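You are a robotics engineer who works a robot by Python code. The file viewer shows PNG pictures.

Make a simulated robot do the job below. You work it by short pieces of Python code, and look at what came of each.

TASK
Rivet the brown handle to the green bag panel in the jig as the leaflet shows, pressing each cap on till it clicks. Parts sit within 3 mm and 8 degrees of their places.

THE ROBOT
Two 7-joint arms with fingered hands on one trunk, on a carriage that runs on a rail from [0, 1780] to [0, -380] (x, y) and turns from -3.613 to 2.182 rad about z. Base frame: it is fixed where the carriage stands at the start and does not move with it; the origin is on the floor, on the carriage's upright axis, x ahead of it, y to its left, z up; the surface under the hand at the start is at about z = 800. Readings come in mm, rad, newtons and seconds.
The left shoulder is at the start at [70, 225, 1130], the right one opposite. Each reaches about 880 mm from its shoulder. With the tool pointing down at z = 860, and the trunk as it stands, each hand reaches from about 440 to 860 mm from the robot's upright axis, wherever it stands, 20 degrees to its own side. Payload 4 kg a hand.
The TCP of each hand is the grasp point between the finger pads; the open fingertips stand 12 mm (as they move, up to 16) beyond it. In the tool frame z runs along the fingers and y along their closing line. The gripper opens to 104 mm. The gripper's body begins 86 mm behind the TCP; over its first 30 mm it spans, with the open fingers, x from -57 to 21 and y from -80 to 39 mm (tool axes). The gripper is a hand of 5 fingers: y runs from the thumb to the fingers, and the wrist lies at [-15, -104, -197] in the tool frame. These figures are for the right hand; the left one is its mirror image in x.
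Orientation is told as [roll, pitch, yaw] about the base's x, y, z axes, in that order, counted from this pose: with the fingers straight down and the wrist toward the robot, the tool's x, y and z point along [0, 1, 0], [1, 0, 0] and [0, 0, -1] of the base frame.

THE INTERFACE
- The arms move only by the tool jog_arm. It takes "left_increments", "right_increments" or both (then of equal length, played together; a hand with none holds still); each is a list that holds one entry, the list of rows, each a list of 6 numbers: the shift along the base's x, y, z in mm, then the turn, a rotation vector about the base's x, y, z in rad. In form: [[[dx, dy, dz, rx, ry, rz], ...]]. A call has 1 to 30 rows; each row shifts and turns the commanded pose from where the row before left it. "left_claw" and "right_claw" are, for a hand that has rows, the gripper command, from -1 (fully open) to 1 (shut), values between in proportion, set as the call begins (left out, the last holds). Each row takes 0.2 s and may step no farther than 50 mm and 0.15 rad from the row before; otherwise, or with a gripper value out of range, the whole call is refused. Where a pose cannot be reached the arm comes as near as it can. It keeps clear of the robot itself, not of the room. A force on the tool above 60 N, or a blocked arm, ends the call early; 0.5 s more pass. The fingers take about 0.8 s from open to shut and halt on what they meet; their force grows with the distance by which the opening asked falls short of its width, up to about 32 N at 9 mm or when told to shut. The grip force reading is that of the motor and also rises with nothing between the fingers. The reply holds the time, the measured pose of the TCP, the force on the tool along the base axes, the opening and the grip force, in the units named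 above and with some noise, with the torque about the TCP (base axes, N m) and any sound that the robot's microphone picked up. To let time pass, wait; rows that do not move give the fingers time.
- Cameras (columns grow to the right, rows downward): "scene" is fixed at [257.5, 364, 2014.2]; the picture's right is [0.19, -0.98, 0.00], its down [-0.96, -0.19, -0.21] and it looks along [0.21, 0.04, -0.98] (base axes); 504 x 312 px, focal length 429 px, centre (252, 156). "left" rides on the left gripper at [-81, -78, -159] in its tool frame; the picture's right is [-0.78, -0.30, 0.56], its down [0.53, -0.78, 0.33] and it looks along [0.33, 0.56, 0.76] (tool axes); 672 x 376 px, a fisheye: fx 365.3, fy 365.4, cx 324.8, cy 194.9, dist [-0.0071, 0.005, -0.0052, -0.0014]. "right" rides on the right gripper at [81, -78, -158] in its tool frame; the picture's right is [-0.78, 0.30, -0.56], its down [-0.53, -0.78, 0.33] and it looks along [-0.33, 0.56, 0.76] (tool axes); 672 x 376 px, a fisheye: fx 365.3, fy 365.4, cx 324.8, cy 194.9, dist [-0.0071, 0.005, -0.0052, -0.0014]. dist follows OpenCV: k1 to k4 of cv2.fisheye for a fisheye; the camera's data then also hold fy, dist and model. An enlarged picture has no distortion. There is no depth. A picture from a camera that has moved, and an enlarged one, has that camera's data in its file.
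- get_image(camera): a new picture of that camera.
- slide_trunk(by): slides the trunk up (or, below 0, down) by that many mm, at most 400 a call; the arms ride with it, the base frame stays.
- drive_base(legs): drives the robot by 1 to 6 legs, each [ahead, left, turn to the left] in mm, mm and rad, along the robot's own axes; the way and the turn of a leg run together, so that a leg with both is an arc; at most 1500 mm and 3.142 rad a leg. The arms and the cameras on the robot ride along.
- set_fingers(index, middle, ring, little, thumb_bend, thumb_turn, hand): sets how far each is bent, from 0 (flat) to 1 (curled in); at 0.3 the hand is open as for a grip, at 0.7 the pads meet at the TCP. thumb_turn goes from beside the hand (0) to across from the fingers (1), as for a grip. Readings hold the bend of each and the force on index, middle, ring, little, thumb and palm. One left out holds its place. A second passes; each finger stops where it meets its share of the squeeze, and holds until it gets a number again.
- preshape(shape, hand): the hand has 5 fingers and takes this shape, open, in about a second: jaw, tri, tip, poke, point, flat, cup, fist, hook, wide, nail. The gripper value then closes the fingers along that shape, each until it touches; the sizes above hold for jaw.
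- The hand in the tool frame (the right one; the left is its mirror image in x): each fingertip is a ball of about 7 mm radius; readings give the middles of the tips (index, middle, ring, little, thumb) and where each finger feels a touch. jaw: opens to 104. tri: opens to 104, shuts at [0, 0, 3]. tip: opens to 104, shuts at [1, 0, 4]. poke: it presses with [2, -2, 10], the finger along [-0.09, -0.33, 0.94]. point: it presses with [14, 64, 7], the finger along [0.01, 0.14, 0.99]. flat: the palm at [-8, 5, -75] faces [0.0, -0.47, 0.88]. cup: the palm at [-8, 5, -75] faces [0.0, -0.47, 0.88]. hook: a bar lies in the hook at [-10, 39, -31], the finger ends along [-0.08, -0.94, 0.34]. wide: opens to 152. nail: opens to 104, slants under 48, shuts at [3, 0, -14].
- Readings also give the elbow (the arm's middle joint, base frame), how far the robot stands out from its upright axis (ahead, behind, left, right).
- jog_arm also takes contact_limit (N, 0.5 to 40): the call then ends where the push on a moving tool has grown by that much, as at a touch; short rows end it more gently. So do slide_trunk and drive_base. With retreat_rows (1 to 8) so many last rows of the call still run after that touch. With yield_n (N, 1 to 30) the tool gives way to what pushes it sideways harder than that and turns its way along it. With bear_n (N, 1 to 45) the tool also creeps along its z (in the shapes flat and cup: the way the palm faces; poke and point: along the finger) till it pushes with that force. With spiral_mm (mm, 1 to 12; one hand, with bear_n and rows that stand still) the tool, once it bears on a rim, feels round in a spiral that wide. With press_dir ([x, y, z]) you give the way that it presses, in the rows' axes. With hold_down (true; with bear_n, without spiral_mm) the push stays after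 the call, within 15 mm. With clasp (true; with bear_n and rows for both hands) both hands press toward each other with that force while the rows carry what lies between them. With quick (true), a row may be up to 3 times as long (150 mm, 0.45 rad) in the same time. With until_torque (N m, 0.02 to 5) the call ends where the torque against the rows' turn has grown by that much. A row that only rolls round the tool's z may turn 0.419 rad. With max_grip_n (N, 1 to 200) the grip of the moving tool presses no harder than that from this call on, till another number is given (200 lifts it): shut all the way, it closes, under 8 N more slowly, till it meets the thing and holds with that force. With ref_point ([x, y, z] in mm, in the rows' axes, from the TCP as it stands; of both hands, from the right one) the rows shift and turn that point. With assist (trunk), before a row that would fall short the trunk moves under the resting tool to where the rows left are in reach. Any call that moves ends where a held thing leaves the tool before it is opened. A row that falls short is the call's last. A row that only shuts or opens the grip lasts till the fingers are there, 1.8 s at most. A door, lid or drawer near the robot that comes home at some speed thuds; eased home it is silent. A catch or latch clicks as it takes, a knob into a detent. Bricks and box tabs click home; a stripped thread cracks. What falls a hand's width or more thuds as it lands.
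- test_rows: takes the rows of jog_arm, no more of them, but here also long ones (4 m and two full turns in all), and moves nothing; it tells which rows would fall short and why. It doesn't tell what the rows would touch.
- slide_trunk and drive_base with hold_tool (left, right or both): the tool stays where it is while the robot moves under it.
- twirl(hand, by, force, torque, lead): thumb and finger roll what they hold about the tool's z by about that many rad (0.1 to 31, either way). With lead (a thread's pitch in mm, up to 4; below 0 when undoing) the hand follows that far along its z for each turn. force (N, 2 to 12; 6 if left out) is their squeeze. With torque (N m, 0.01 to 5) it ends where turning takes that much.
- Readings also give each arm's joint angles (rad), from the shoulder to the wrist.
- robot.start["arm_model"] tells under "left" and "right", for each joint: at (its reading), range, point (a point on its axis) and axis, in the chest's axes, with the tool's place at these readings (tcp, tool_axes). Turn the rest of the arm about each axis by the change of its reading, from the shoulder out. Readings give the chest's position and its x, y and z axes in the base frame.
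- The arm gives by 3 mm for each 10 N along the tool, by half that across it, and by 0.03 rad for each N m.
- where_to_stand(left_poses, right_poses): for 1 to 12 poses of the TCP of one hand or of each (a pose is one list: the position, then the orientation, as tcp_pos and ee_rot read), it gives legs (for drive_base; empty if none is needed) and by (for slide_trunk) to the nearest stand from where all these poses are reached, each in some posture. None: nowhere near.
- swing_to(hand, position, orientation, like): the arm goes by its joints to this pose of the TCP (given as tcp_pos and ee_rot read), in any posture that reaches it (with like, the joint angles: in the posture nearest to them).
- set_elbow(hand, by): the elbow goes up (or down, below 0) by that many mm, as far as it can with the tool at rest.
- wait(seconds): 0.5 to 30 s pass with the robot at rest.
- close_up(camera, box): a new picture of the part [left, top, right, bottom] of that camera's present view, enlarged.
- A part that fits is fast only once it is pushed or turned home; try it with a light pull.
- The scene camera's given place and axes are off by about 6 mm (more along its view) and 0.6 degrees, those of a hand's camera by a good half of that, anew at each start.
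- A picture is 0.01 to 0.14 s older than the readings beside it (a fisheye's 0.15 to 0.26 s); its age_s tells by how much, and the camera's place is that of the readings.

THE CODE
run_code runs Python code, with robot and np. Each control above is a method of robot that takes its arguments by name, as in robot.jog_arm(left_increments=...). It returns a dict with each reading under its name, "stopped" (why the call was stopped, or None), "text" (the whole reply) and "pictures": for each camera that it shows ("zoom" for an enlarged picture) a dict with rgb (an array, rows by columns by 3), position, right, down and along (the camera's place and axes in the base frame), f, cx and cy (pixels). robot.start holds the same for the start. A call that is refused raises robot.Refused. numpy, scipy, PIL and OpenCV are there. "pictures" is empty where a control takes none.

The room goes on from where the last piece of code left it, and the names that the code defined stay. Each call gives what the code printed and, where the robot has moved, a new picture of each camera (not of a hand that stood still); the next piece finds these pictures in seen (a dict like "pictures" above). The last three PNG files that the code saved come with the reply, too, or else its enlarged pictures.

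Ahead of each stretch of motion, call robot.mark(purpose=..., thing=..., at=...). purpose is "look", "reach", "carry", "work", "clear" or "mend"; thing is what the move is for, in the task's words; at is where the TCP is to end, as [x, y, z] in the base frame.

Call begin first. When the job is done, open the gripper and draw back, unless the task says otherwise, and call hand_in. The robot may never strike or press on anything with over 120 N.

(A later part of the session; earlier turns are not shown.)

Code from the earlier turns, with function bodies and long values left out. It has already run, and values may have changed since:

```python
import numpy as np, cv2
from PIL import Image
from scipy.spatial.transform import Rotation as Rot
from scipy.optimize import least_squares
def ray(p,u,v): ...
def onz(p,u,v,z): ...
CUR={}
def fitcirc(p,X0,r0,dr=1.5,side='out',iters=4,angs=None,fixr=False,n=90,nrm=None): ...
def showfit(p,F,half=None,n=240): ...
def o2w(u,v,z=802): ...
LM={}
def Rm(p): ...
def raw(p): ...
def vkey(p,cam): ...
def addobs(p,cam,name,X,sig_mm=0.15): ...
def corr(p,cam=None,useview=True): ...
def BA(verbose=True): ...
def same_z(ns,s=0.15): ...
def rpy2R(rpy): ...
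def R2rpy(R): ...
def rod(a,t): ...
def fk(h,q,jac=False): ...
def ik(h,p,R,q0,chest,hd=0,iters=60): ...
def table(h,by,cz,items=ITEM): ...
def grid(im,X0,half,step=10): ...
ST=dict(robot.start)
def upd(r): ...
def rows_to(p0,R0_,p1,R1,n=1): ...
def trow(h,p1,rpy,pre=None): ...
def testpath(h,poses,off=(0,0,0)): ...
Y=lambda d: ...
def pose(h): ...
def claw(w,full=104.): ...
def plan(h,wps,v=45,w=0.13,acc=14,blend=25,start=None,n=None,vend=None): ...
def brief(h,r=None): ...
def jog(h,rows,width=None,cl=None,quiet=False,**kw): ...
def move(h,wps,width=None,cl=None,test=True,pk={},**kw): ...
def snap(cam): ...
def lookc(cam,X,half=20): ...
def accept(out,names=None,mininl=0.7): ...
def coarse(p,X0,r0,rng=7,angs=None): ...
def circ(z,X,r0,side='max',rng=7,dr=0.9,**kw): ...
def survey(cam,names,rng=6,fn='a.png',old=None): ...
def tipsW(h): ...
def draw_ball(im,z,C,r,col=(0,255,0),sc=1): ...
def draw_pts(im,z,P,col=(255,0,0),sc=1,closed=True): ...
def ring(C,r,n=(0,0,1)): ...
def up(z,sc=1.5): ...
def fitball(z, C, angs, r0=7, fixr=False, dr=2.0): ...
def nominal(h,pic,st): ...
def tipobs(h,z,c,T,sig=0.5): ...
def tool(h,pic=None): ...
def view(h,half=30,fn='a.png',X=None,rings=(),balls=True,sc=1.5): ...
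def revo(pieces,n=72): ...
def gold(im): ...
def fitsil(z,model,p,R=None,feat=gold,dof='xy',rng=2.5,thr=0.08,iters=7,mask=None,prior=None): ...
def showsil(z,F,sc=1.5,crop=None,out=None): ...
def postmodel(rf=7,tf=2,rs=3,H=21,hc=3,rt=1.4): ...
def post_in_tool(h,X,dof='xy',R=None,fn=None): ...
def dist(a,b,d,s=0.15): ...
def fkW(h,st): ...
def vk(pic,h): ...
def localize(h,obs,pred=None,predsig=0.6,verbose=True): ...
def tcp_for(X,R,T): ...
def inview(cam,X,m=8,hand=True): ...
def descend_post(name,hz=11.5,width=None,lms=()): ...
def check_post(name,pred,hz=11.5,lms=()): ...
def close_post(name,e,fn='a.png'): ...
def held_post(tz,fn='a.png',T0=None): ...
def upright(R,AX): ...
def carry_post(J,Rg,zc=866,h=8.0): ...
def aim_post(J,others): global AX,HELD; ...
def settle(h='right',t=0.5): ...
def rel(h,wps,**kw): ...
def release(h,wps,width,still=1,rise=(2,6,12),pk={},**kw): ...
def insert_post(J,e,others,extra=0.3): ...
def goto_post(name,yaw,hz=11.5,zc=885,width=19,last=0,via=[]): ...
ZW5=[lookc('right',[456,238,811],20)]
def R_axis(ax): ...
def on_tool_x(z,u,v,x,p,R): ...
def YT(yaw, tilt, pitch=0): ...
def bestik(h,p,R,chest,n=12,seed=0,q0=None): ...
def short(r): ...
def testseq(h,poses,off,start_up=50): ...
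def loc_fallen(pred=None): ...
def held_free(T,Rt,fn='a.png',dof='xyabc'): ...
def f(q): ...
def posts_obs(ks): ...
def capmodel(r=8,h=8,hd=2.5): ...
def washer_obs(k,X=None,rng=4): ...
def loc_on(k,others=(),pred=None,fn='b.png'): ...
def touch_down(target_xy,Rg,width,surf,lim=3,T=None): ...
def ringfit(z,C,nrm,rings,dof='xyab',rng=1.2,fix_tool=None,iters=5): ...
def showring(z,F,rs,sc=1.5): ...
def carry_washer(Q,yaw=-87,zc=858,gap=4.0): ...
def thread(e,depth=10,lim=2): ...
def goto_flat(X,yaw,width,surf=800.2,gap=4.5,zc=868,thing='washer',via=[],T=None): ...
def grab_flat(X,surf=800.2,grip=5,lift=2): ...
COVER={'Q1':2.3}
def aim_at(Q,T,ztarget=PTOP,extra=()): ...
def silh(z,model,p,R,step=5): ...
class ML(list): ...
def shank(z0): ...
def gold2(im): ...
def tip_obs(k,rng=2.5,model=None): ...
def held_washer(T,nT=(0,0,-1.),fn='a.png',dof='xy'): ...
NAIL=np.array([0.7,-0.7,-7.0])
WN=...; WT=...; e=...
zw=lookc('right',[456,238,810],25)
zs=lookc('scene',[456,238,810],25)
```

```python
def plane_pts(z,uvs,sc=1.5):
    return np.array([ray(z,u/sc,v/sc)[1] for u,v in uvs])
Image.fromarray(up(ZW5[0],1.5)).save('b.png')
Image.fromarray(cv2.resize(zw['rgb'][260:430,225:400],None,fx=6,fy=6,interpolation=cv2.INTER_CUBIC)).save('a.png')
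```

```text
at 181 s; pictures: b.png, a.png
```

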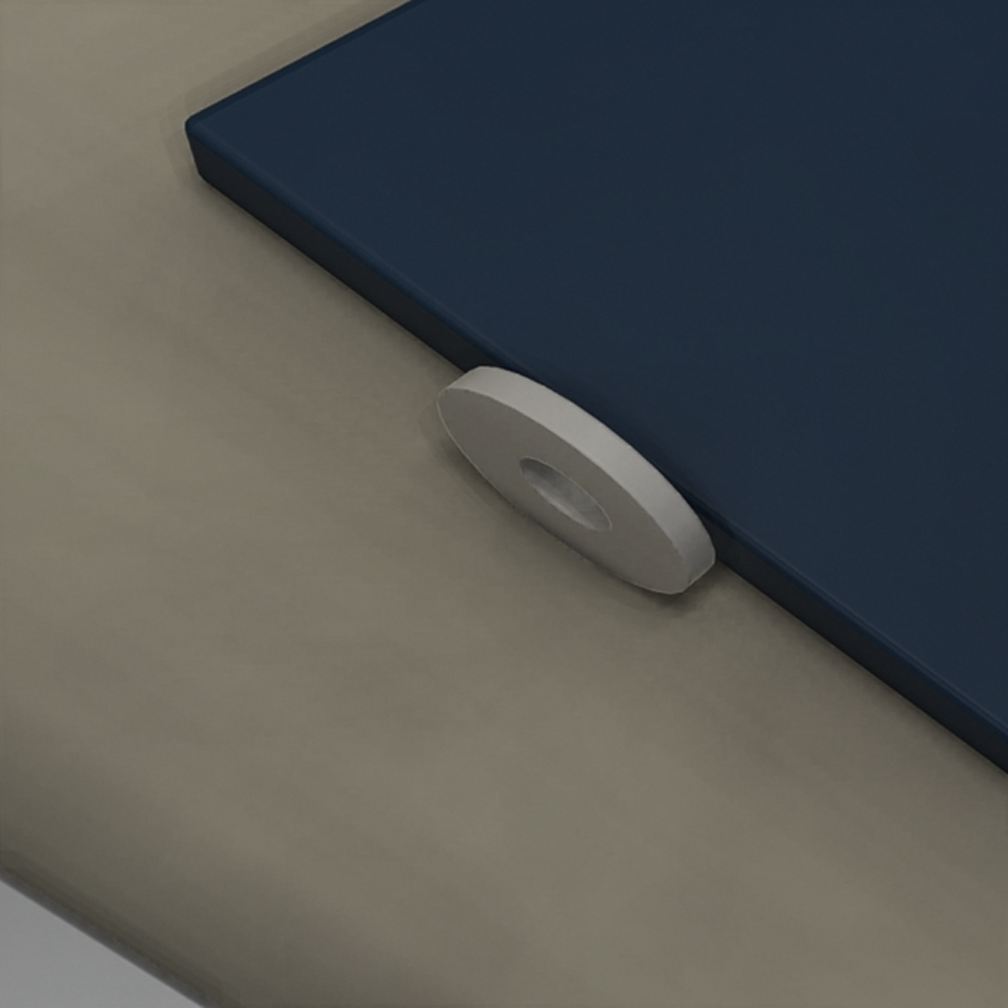

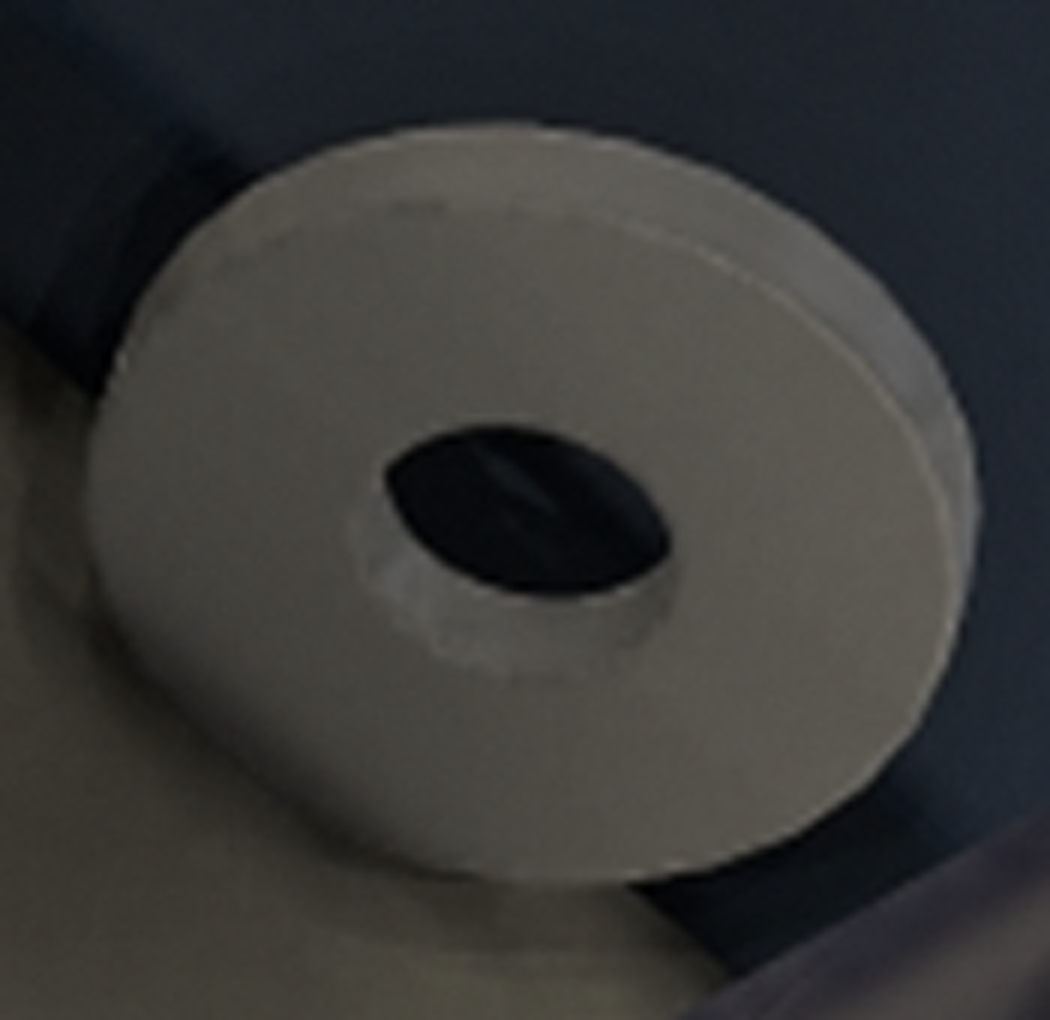

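```python
A=[(88,480),(110,385),(160,300),(260,235),(410,204),(540,208),(640,228),(740,272),(840,345),(910,425),(950,520),(955,610),(920,715),(850,795),(740,852),(600,882),(480,876),(100,580)]
A=[((u+.5)/6+225-.5,(v+.5)/6+260-.5) for u,v in A]
Ah=[(350,530),(385,470),(490,424),(600,452),(665,520),(683,585),(640,655),(540,683),(430,655),(370,595)]
Ah=[((u+.5)/6+225-.5,(v+.5)/6+260-.5) for u,v in Ah]
B=[(438,398),(450,389),(475,390),(520,410),(580,450),(640,505),(675,548),(686,575),(680,591),(660,593),(630,584),(440,415),(455,444)]
Bh=[(521,462),(530,458),(560,470),(595,500),(610,522),(604,530),(575,522),(540,495)]
def rays(z,P,sc=1): return [(ray(z,u/sc,v/sc)) for u,v in P]
obs=[(o,d,9.95) for o,d in rays(zw,A)+rays(ZW5[0],B,1.5)]+[(o,d,3.5) for o,d in rays(zw,Ah)+rays(ZW5[0],Bh,1.5)]
nA=len(A);nB=len(B)
def f(x):
    n=Rot.from_euler('xz',[x[3],x[4]]).apply([0,1,0]); r=[]
    for i,(o,d,r0) in enumerate(obs):
        inB=(nA<=i<nA+nB) or i>=nA+nB+len(Ah)
        c=x[:3]+(x[5:8] if inB else 0)
        P=o+d*((c-o)@n)/(d@n); r.append((np.linalg.norm(P-c)-r0)*abs(d@n)**.5)
    return np.r_[r,x[5:8]*0.1]
s=least_squares(f,[456,238,810,0.2,0,0,0,0]); print(s.x,np.degrees(s.x[3:5]),np.round(s.fun,2))
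# mat edge
for (u,v) in [(188,124),(470,340),(1000,738)]: print('top',onz(ZW5[0],u/1.5,v/1.5,808.5))
for (u,v) in [(203,178),(465,371),(720,562),(1005,772)]: print('bot',onz(ZW5[0],u/1.5,v/1.5,800.3))
```

```text
[457.18 238.02 809.66   0.01   0.02   1.27  -1.27   0.69] [0.54 1.38] [-0.1  -0.    0.21  0.16 -0.07 -0.12 -0.06 -0.08 -0.07  0.02  0.03  0.   -0.02 -0.06 -0.18 -0.16 -0.14 -0.14 -0.02 -0.06  0.03  0.01 -0.03 -0.15 -0.06 -0.06
 -0.03 -0.02  0.02 -0.04  0.04  0.23  0.07  0.15  0.15  0.14  0.32  0.35  0.26  0.24  0.17 -0.02  0.03  0.26  0.19  0.13 -0.03  0.15  0.14  0.13 -0.13  0.07]
top [494.02 230.68 808.5 ]
top [471.62 231.07 808.5 ]
top [424.98 231.36 808.5 ]
bot [494.47 230.48 800.3 ]
bot [473.12 230.47 800.3 ]
bot [450.62 230.65 800.3 ]
bot [423.66 230.65 800.3 ]
at 181 s; pictures: none, as the robot has not moved
```

```python
W5=np.array([457.6,236.5,810.2])
for yaw in(0,-10,-20):
    Rg=Y(yaw); TH=np.array([2.5,-23,-15.])
    g=tcp_for([W5[0],222,822.5],Rg,TH); p,R=tool('right')
    g2=tcp_for([457.6,249,800.3],Rg,NAIL)
    t=testpath('right',[(np.r_[p[:2],868],R),(np.r_[g[:2],868],Rg),(g,Rg),(g+[0,12,0],Rg),(g2+[0,0,10],Rg),(g2,Rg)])
    print(yaw,g,g2,t['text'])
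print(ST['right_fingertips'], ST['right_joints'] if 'right_joints' in ST else [k for k in ST if 'right' in k])
```

```text
0 [480.6 219.5 807.5] [458.3 248.3 793.3] every row is in reach
right fingertips at the last pose, as now bent (base frame): [[472.0, 251.0, 806.0], [455.0, 240.0, 850.0], [453.0, 223.0, 857.0], [452.0, 211.0, 862.0], [442.0, 252.0, 808.0]]
-10 [479.82 215.54 807.5 ] [458.17 248.19 793.3 ] every row is in reach
right fingertips at the last pose, as now bent (base frame): [[472.0, 249.0, 806.0], [454.0, 241.0, 850.0], [449.0, 225.0, 857.0], [446.0, 213.0, 862.0], [443.0, 254.0, 808.0]]
-20 [478.36 211.78 807.5 ] [458.02 248.1  793.3 ] every row is in reach
right fingertips at the last pose, as now bent (base frame): [[472.0, 246.0, 806.0], [452.0, 242.0, 850.0], [445.0, 226.0, 857.0], [440.0, 216.0, 862.0], [444.0, 257.0, 808.0]]
[[2.5, 13.7, -12.9], [-8.5, -3.2, -56.9], [-24.8, -6.0, -63.7], [-37.2, -6.3, -69.3], [3.2, -15.5, -15.4]] ['right_tcp_pos', 'right_ee_rot', 'right_force', 'right_torque', 'right_width', 'right_grasp_force', 'right_shape', 'right_bend', 'right_finger forces', 'right_fingertips', 'right_joint angles', 'right_elbow', "right joints allow a turn about the tool's z of", 'right_mean force', 'right_touch', 'stopped in row 6 (right hand)', 'stopped in row 9 (right hand)', 'stopped in row 7 (right hand)', 'stopped in row 5 (right hand)']
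at 181 s; pictures: scene
```

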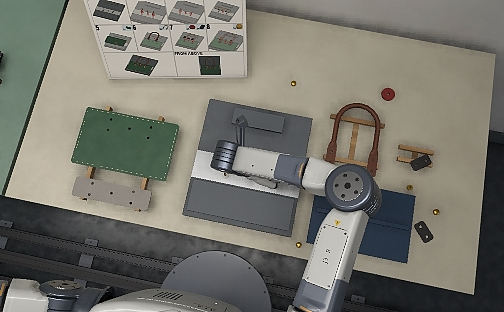

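```python
COVER['Q4']=2.3
Rg=Y(-10); TH=np.array([2.5,-22.5,-15.])
g=tcp_for([W5[0],221,822.5+7],Rg,TH); p,R=tool('right')
robot.mark(purpose='reach',thing='washer',at=[float(x) for x in g])
r=release('right',[(np.r_[p[:2],862],None),(np.r_[g[:2],858],Rg),(g,Rg)],28,still=2,rise=(3,8,14),pk=dict(v=46,acc=11,blend=26))
z=view('right',half=40,X=W5,rings=[(W5+[0,1.2,0],10,(0,1,0))])
```

```text
right t 186.3 p [479.4, 212.2, 815.3] rpy [-0.001, 0.006, -0.178] F [-0.1, -0.5, -0.2] w 28.7 g 0.1 ff [0.0, 0.0, 0.1, 0.0, 0.0, 0.1] idx [  2.6  20.2 -13.5] th [  1.6 -21.8 -14.3] stop None
   > right joints allow a turn about the tool's z of: [5.236, -0.873]
  cam-tool [479.01 214.55 815.38] [   3.59    5.49 -176.1 ]
at 187 s; pictures: scene, right, a.png
```

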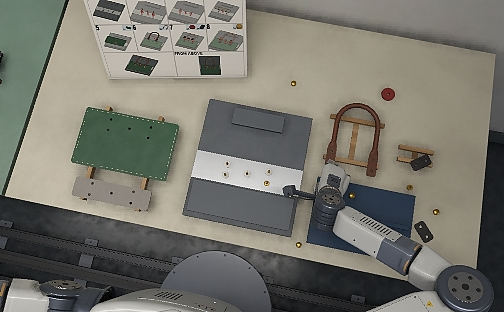

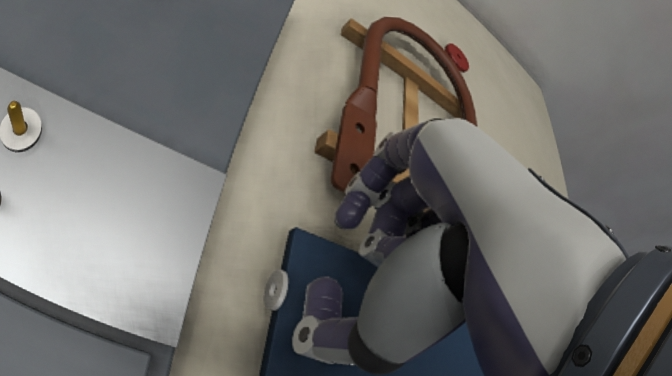

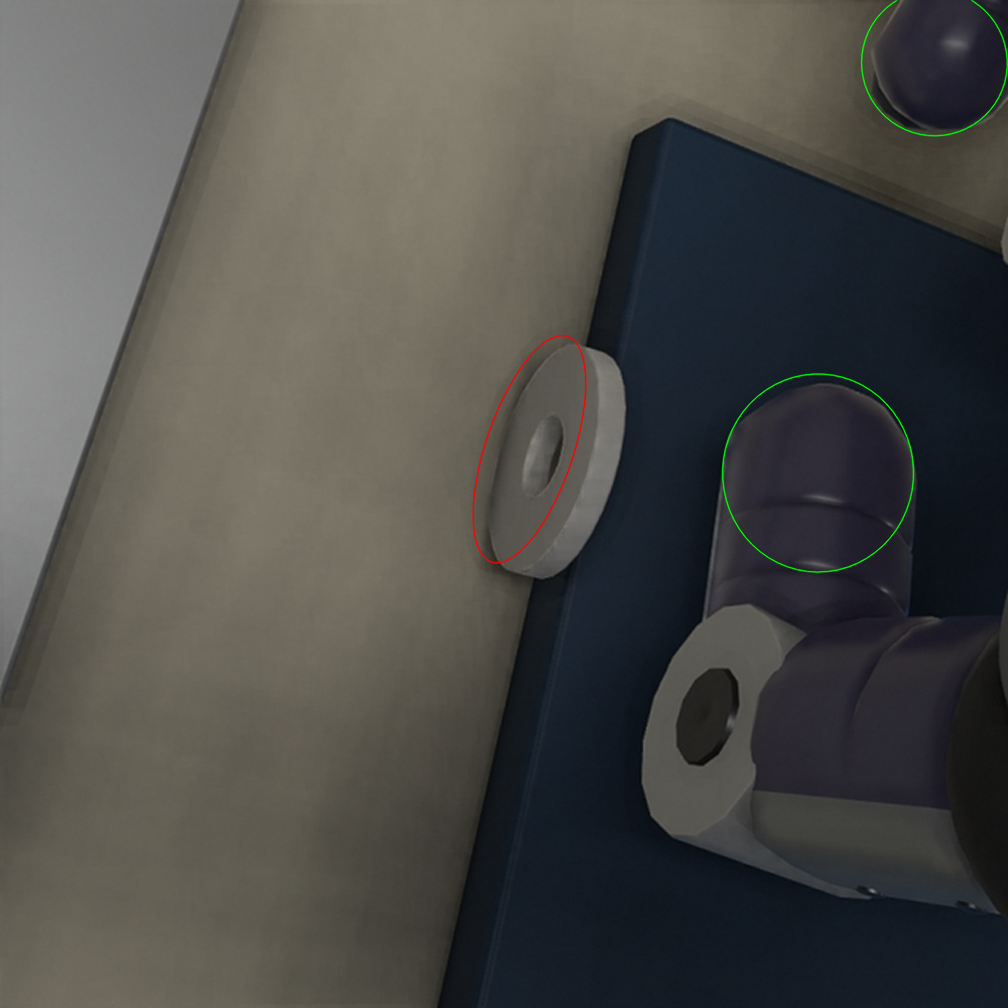

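```python
robot.mark(purpose='work',thing='washer',at=[479,227,808])
r=jog('right',[[0,0.5,-3.5,0,0,0],[0,2,-3,0,0,0],[0,3,-1,0,0,0],[0,2.5,0,0,0,0],[0,2.5,0,0,0,0],[0,2,0,0,0,0]],contact_limit=3)
settle(); z=view('right',half=40,X=W5+[0,10,-8])
```

```text
right t 188.4 p [478.4, 226.5, 807.5] rpy [-0.001, 0.006, -0.178] F [0.3, -0.5, -0.4] w 28.7 g 0.1 ff [0.0, 0.0, 0.0, 0.0, 0.1, 0.0] idx [  2.6  20.2 -13.5] th [  1.6 -21.8 -14.3] stop None
   > right joints allow a turn about the tool's z of: [5.236, -0.873]
at 189 s; pictures: scene, right, a.png
```

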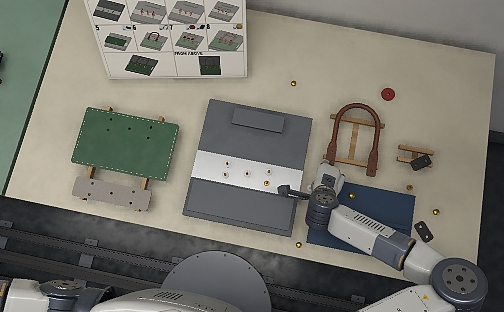

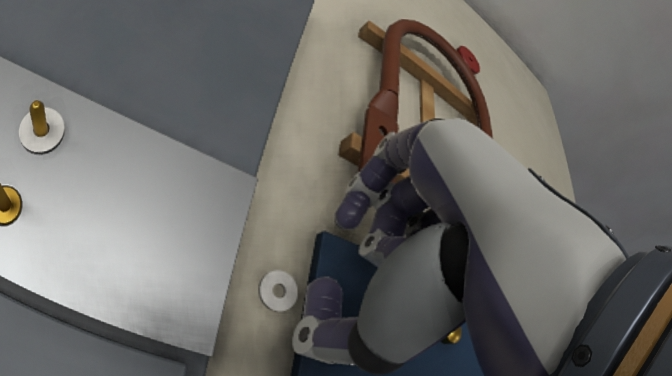

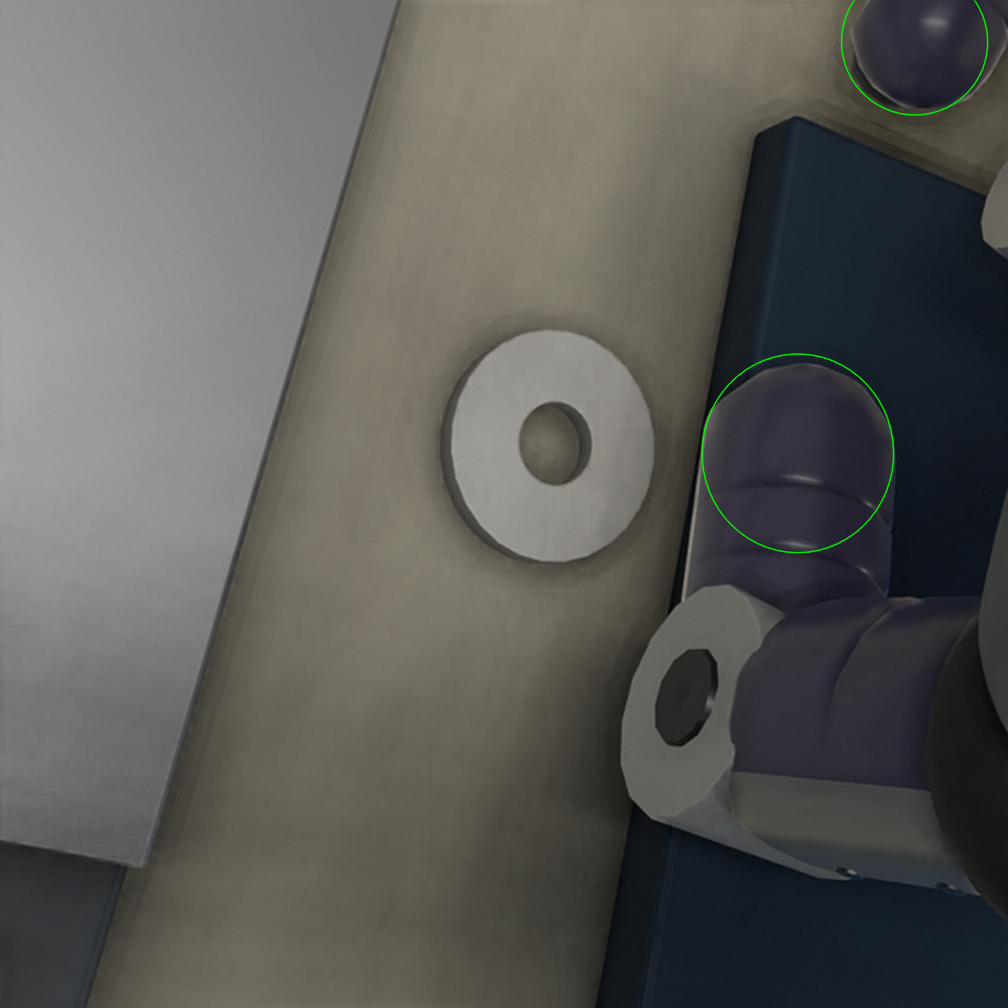

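```python
LM['W5']=onz(z,553/1.5,445/1.5,802.6); zz,F=washer_obs('W5'); print(F['c'],F['r'],F['inl']); LM['W5']=F['c']
Rg=Y(-10); g=tcp_for([F['c'][0],F['c'][1],800.3+4.5],Rg,NAIL); p,R=tool('right'); print(p,g)
robot.mark(purpose='reach',thing='washer',at=[float(x) for x in g-[0,0,4.5]])
r=rel('right',[(np.r_[g[:2],p[2]-3],Rg),(g,Rg)],pk=dict(v=16,acc=6,blend=6))
zz,F=washer_obs('W5'); print(F['c'],F['r'],F['inl']); p,R=tool('right'); print('in tool',(F['c']-p)@R)
z=view('right',half=30,X=F['c'],rings=[(F['c'],10)])
```

```text
[458.45 245.15 802.6 ] 9.988904545906347 1.0
[479.81 227.09 808.14] [459.01 244.34 797.8 ]
right t 190.3 p [460.1, 242.4, 796.6] rpy [-0.004, -0.008, -0.17] F [0.3, 0.2, -0.4] w 28.7 g 0.1 ff [0.0, 0.0, 0.0, 0.0, 0.0, 0.1] idx [  2.6  20.2 -13.5] th [  1.6 -21.8 -14.3] stop None
   > right joints allow a turn about the tool's z of: [5.236, -0.873]
  cam-tool [458.67 243.58 797.22] [  -3.19   -7.07 -170.85]
[457.41 245.1  802.6 ] 9.936121912711652 0.9555555555555556
in tool [ 1.26 -1.46 -5.4 ]
at 191 s; pictures: scene, right, a.png
```

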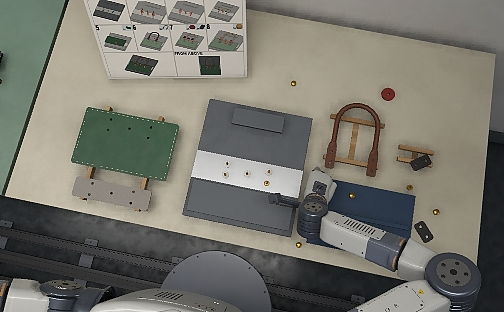

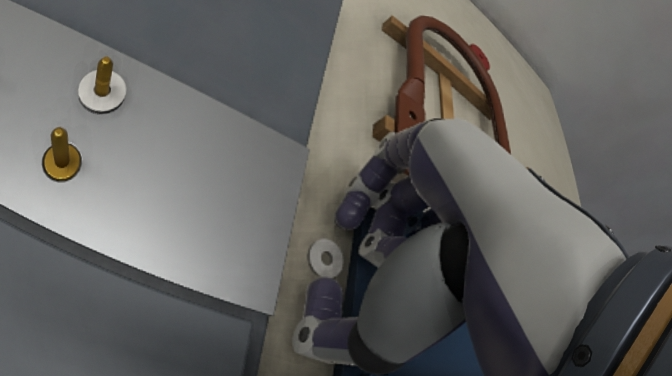

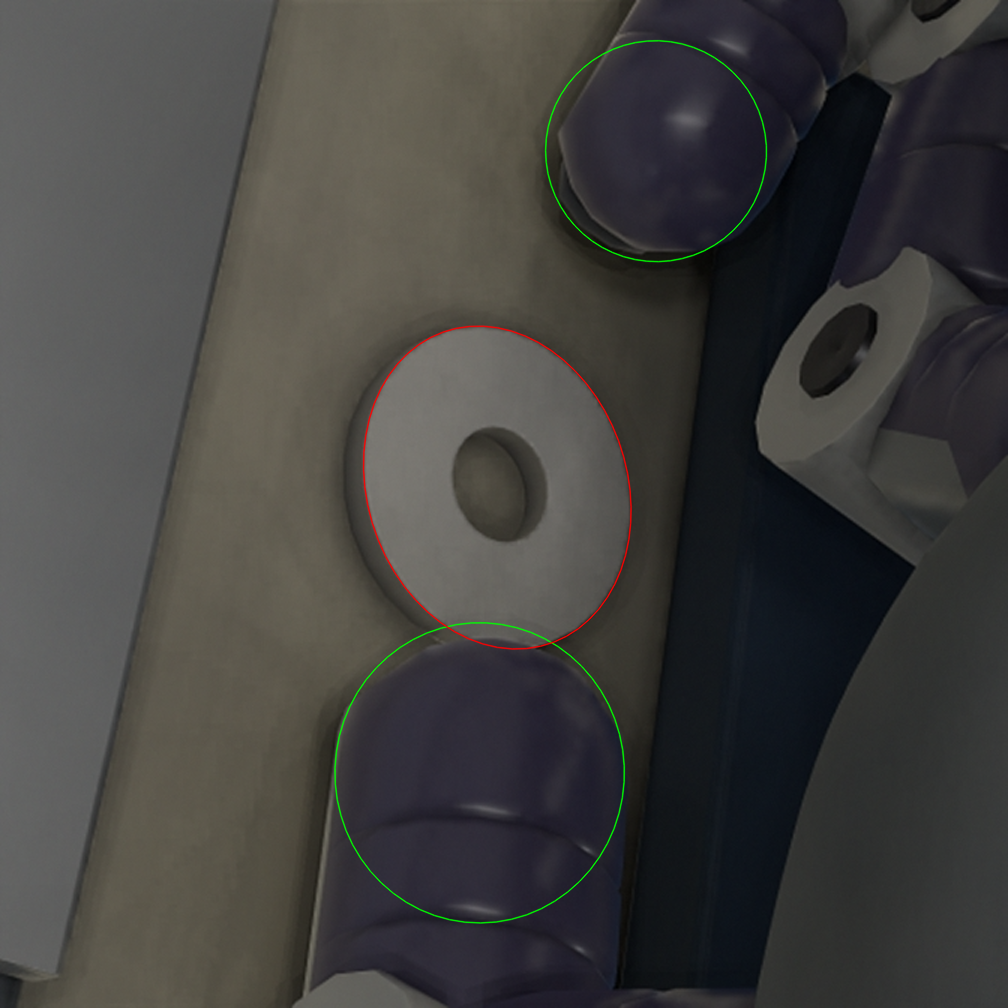

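```python
grab_flat(F['c'],surf=800.3)
WT,WN=held_washer(np.array([1.5,-1.6,-9.2]))
```

```text
right t 192.5 p [459.5, 244.4, 792.5] rpy [-0.004, -0.008, -0.17] F [1.2, -0.5, 1.4] w 27.6 g 0.1 ff [1.1, 0.0, 0.1, 0.0, 0.0, 0.1] idx [  2.6  20.2 -13.5] th [  1.6 -21.8 -14.3] stop stopped in row 5 (right hand): the force on the tool changed by as much as was asked; the commanded pose now lies on the row's line, as far along as the tool got
   > right_touch: [[6.1, 16.7, -7.6], -, -, -, -]
   > right joints allow a turn about the tool's z of: [5.236, -0.873]
   > stopped in row 5 (right hand): the force on the tool changed by as much as was asked; the commanded pose now lies on the row's line, as far along as the tool got
right t 194.3 p [459.2, 244.6, 792.3] rpy [-0.004, -0.008, -0.17] F [-0.2, 0.2, 3.2] w 14.6 g 5.2 ff [7.6, 0.1, 0.0, 0.1, 7.1, 0.1] idx [  2.   14.2 -14. ] th [  2.2 -16.3 -15.2] stop None
   > left_mean force: [0.04, 0.27, 0.1]
   > right_mean force: [-0.23, -0.5, 3.04]
   > right_touch: [[2.6, 9.9, -7.7], -, -, -, [2.2, -11.1, -8.3]]
   > right joints allow a turn about the tool's z of: [5.236, -0.873]
right t 195.6 p [458.0, 243.9, 808.8] rpy [-0.004, -0.006, -0.17] F [-1.3, 0.4, 0.2] w 14.3 g 4.9 ff [5.4, 0.1, 0.0, 0.0, 5.5, 0.1] idx [  2.   14.2 -14. ] th [  2.2 -16.3 -15.2] stop None
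washer in tool [ 1.61 -0.87 -9.2 ] tilt deg [-0.29  0.21] inl 0.82
at 196 s; pictures: scene, right, a.png
```

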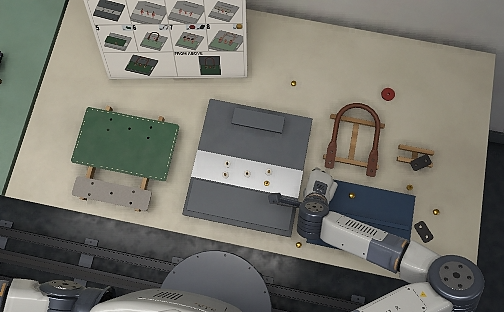

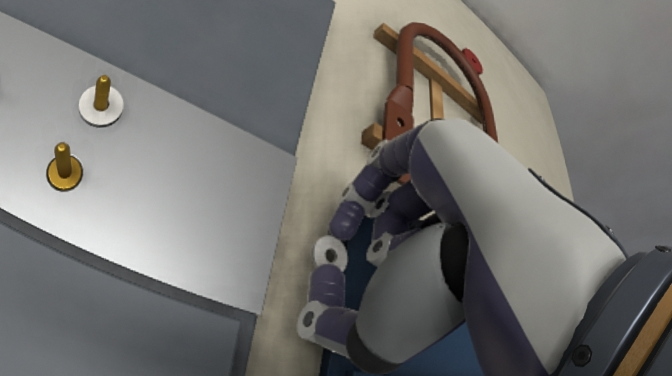

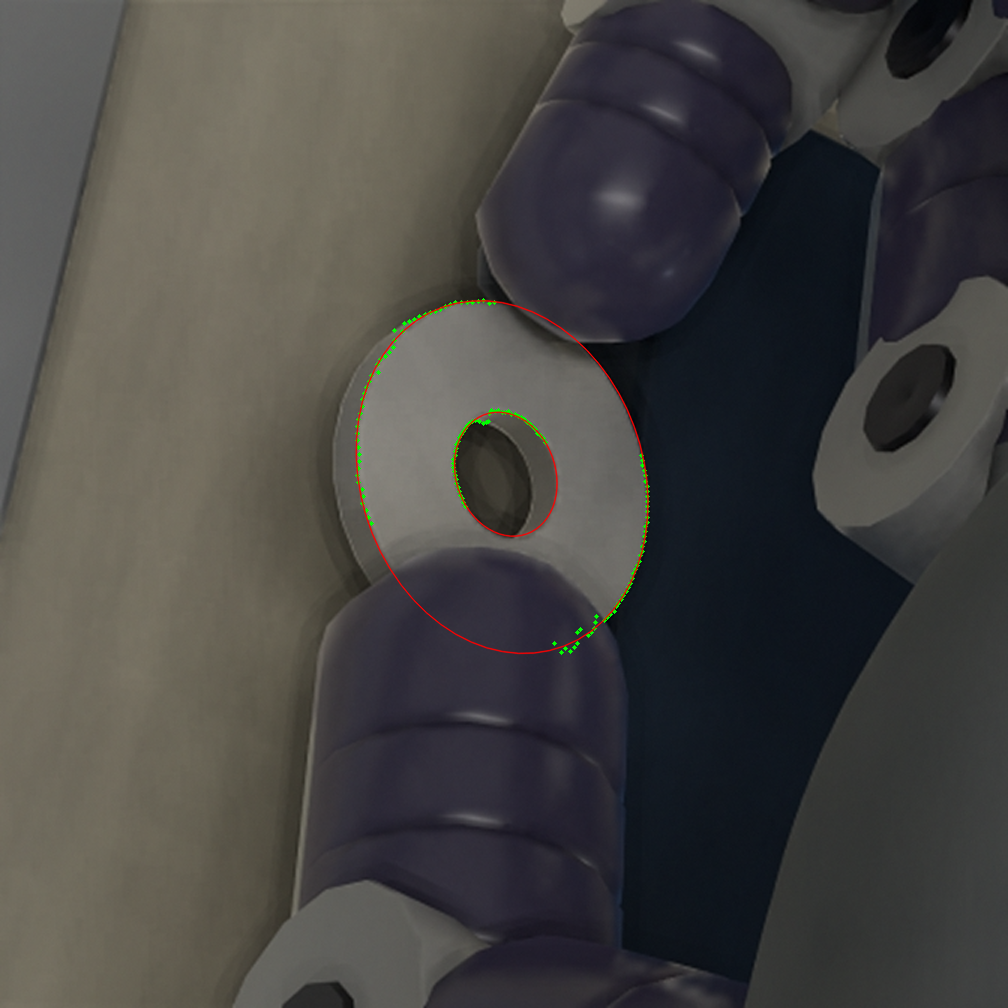

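```python
robot.mark(purpose='carry',thing='washer',at=[444,370,820])
r=carry_washer('Q5',yaw=-50,zc=856,gap=4.0)
WT,WN=held_washer(WT)
e=aim_at('Q5',WT)
```

```text
right t 198.3 p [442.9, 369.0, 836.5] rpy [0.0, 0.001, -0.873] F [-0.3, 0.5, 0.3] w 14.4 g 3.4 ff [4.0, 0.0, 0.0, 0.0, 4.0, 0.0] idx [  2.   14.2 -14. ] th [  2.1 -16.1 -15.4] stop None
   > right_touch: [[2.2, 9.7, -8.3], -, -, -, [1.7, -10.9, -7.8]]
   > right joints allow a turn about the tool's z of: [4.189, -1.92]
  cam-tool [442.48 369.64 837.51] [   0.85    0.21 -872.89]
washer in tool [ 1.15 -1.16 -9.2 ] tilt deg [-0.03 -0.04] inl 0.74
Q1 [-0.94  0.45  0.  ] 0.43
Q2 [-0.09 -0.53  0.  ] 0.68
Q3 [-0.3   0.38  0.  ] 0.68
Q4 [-0.39 -0.02  0.  ] 0.84
Q5 [-0.26  0.65  0.  ] 0.45
loc [442.83 369.57 838.11] [   1.16    0.86 -873.07] corr [ 0.4  -0.19  0.67] sd [0.24 0.25 0.31] res [0.63, 0.6, 0.13, 0.42, 0.18] 
to go [ 0.65 -0.58 -5.9 ]
at 199 s; pictures: scene, right, a.png, b.png
```

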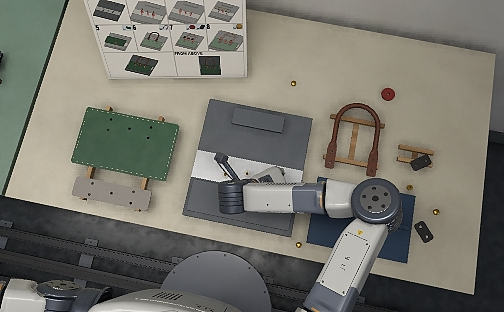

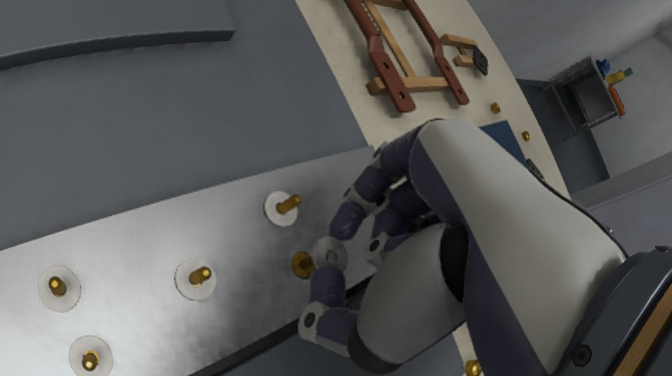

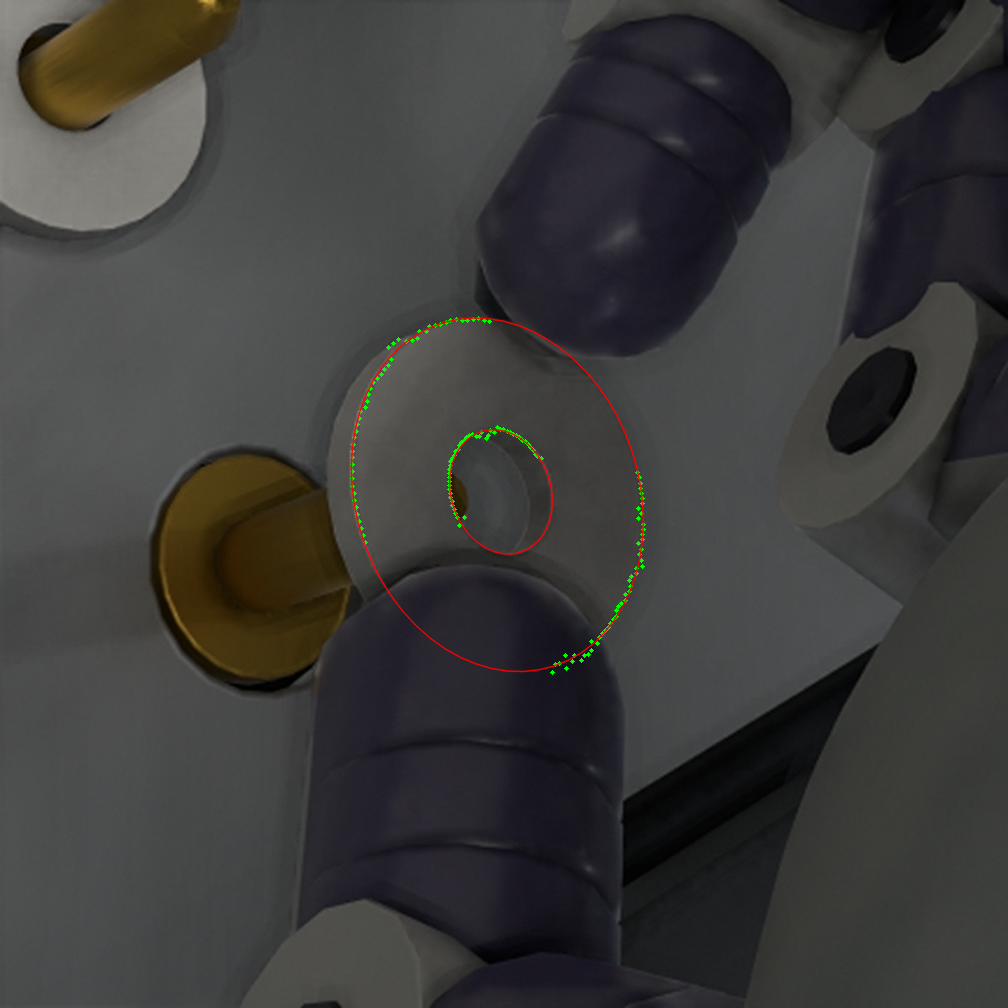

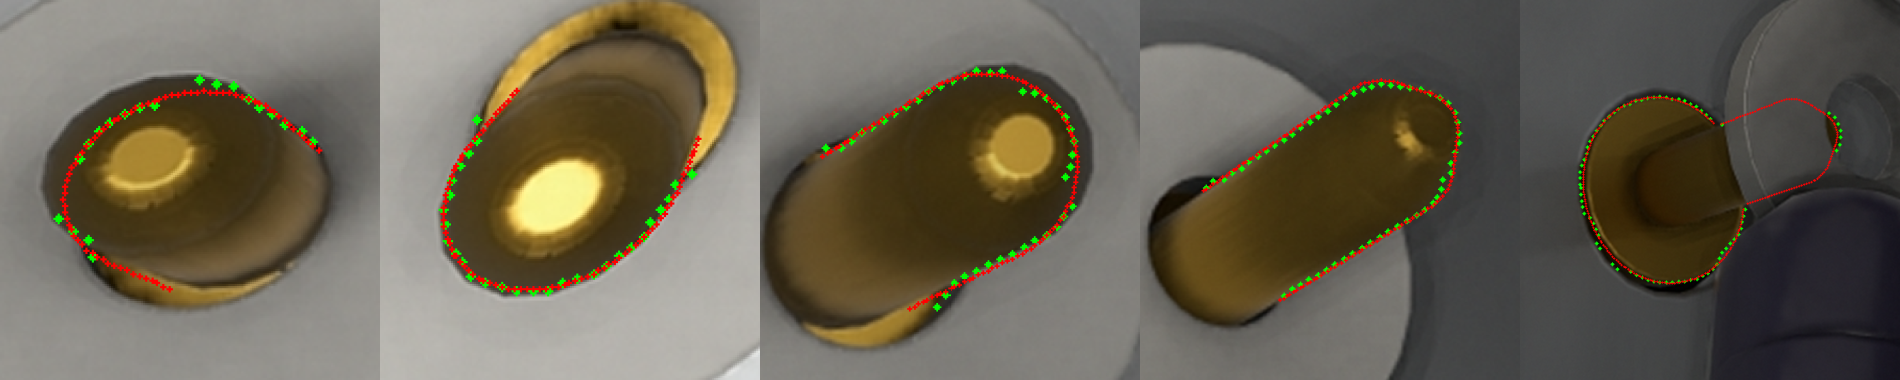

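```python
z=thread(np.array([0.65,-0.8,e[2]]),depth=12)
```

```text
right t 201.0 p [444.3, 366.6, 819.9] rpy [0.0, 0.001, -0.873] F [0.3, 0.8, 0.3] w 14.4 g 3.0 ff [3.9, 0.0, 0.0, 0.0, 4.0, 0.0] idx [  2.   14.2 -14. ] th [  2.1 -16.1 -15.4] stop None
   > right_touch: [[2.1, 8.8, -8.0], -, -, -, [1.7, -11.0, -8.6]]
   > right joints allow a turn about the tool's z of: [4.189, -1.92]
at 201 s; pictures: scene, right, a.png
```

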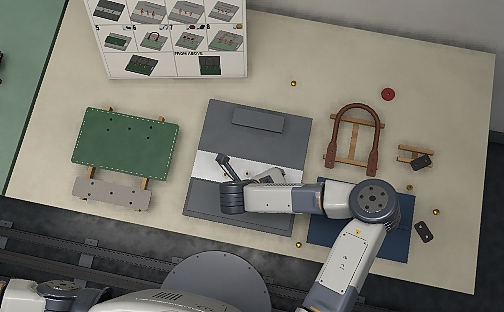

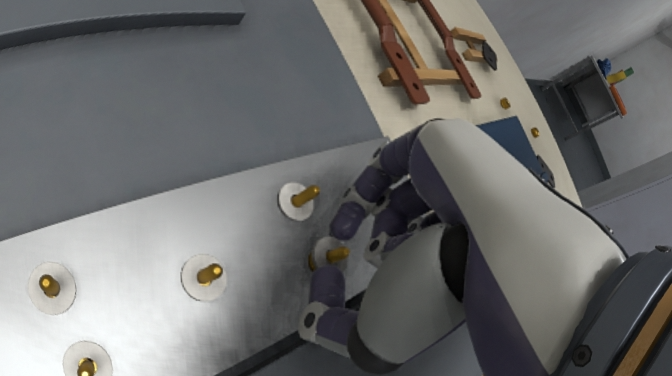

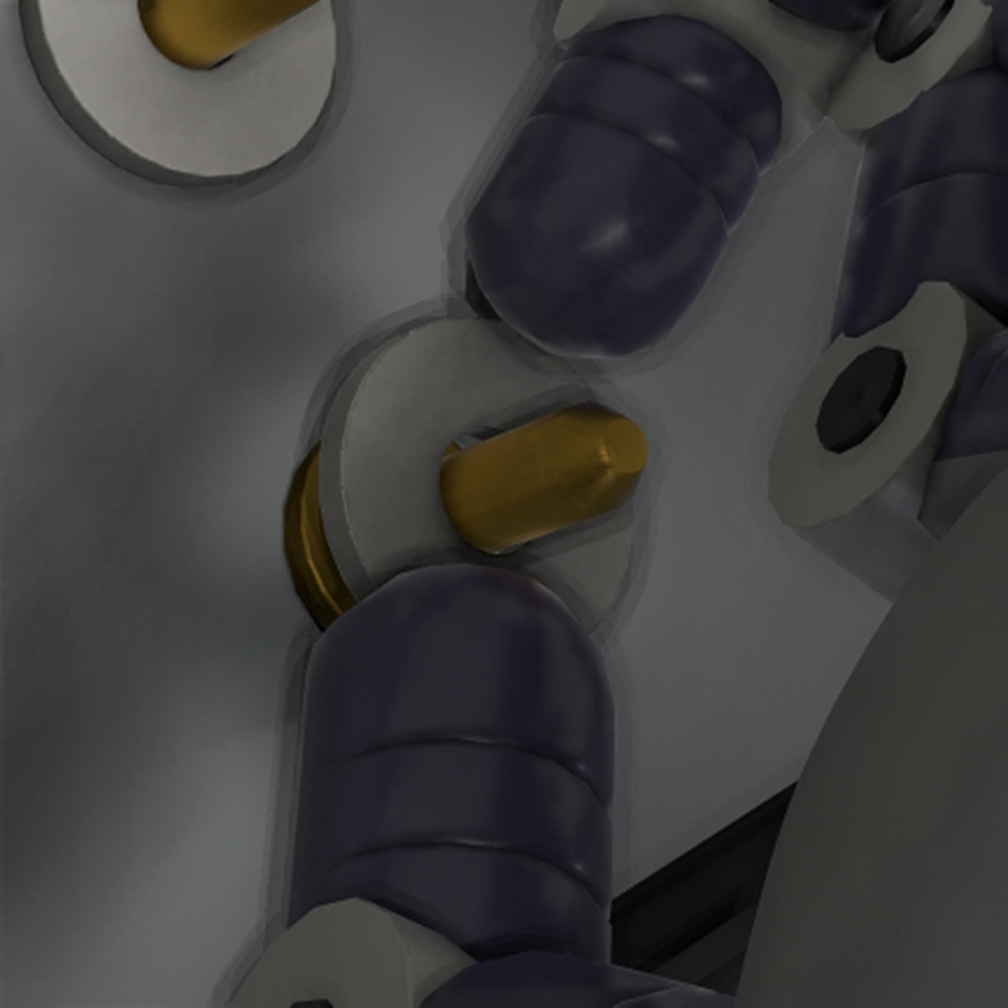

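```python
COVER['Q5']=2.3
snap('left'); Image.fromarray(cv2.resize(CUR['left']['rgb'],None,fx=2,fy=2,interpolation=cv2.INTER_CUBIC)).save('a.png')
z1=lookc('left',[330,790,828],130); Image.fromarray(up(z1,1.5)).save('b.png')
z2=lookc('left',[475,790,828],170); Image.fromarray(up(z2,1.5)).save('c.png')
print(ST['left_tcp_pos'],ST['left_ee_rot'],ST['left_joint angles'],ST['left_elbow'],ST['chest position'],ST['robot x, y, heading'],ST['trunk travel left (down, up)'])
print(ST['right_joint angles'],ST['right_elbow'])
print([ (j['range']) for j in robot.start['arm_model']['left']['joints']] if 'joints' in robot.start['arm_model']['left'] else robot.start['arm_model']['left'])
```

```text
[457.9, 927.9, 1267.6] [0.001, 0.0, -0.003] [0.14, 2.011, 0.353, 1.698, 1.934, -1.342, 0.271] [70.2, 1009.8, 1331.1] [0.3, 479.5, 1181.4] [0.2, 482.7, -0.005] [-673.0, 267.0]
[1.464, 0.389, -1.998, 2.023, -2.211, 1.759, -0.525] [389.9, 143.3, 1136.9]
{'at': [0.13771, 2.00277, 0.35814, 1.70082, 1.92649, -1.34565, 0.27402], 'range': [[-1.15192, 2.96706], [-0.40143, 2.56563], [-2.56563, 2.56563], [0.03491, 2.51327], [-2.86234, 2.86234], [-2.00713, 2.00713], [-3.00197, 3.00197]], 'point': [[70.0, 155.0, 0.0], [70.0, 225.0, 0.0], [64.1, 317.6, 42.3], [68.1, 530.8, 149.9], [159.8, 521.5, 198.8], [352.1, 464.2, 282.9], [385.2, 464.2, 239.0]], 'axis': [[0.0, -1.0, 0.0], [0.9905, 0.0, 0.1373], [0.0575, -0.9081, -0.4147], [0.464, 0.3921, -0.7943], [-0.8839, 0.2634, -0.3864], [-0.2156, -0.9628, -0.1629], [-0.6018, -0.0003, 0.7986]], 'slides': [False, False, False, False, False, False, False], 'tcp': [456.6, 449.2, 85.7], 'tool_axes': [[-0.0005, 1.0, 0.0001], [1.0, 0.0005, 0.0], [0.0, 0.0001, -1.0]]}
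at 201 s; pictures: a.png, b.png, c.png
```

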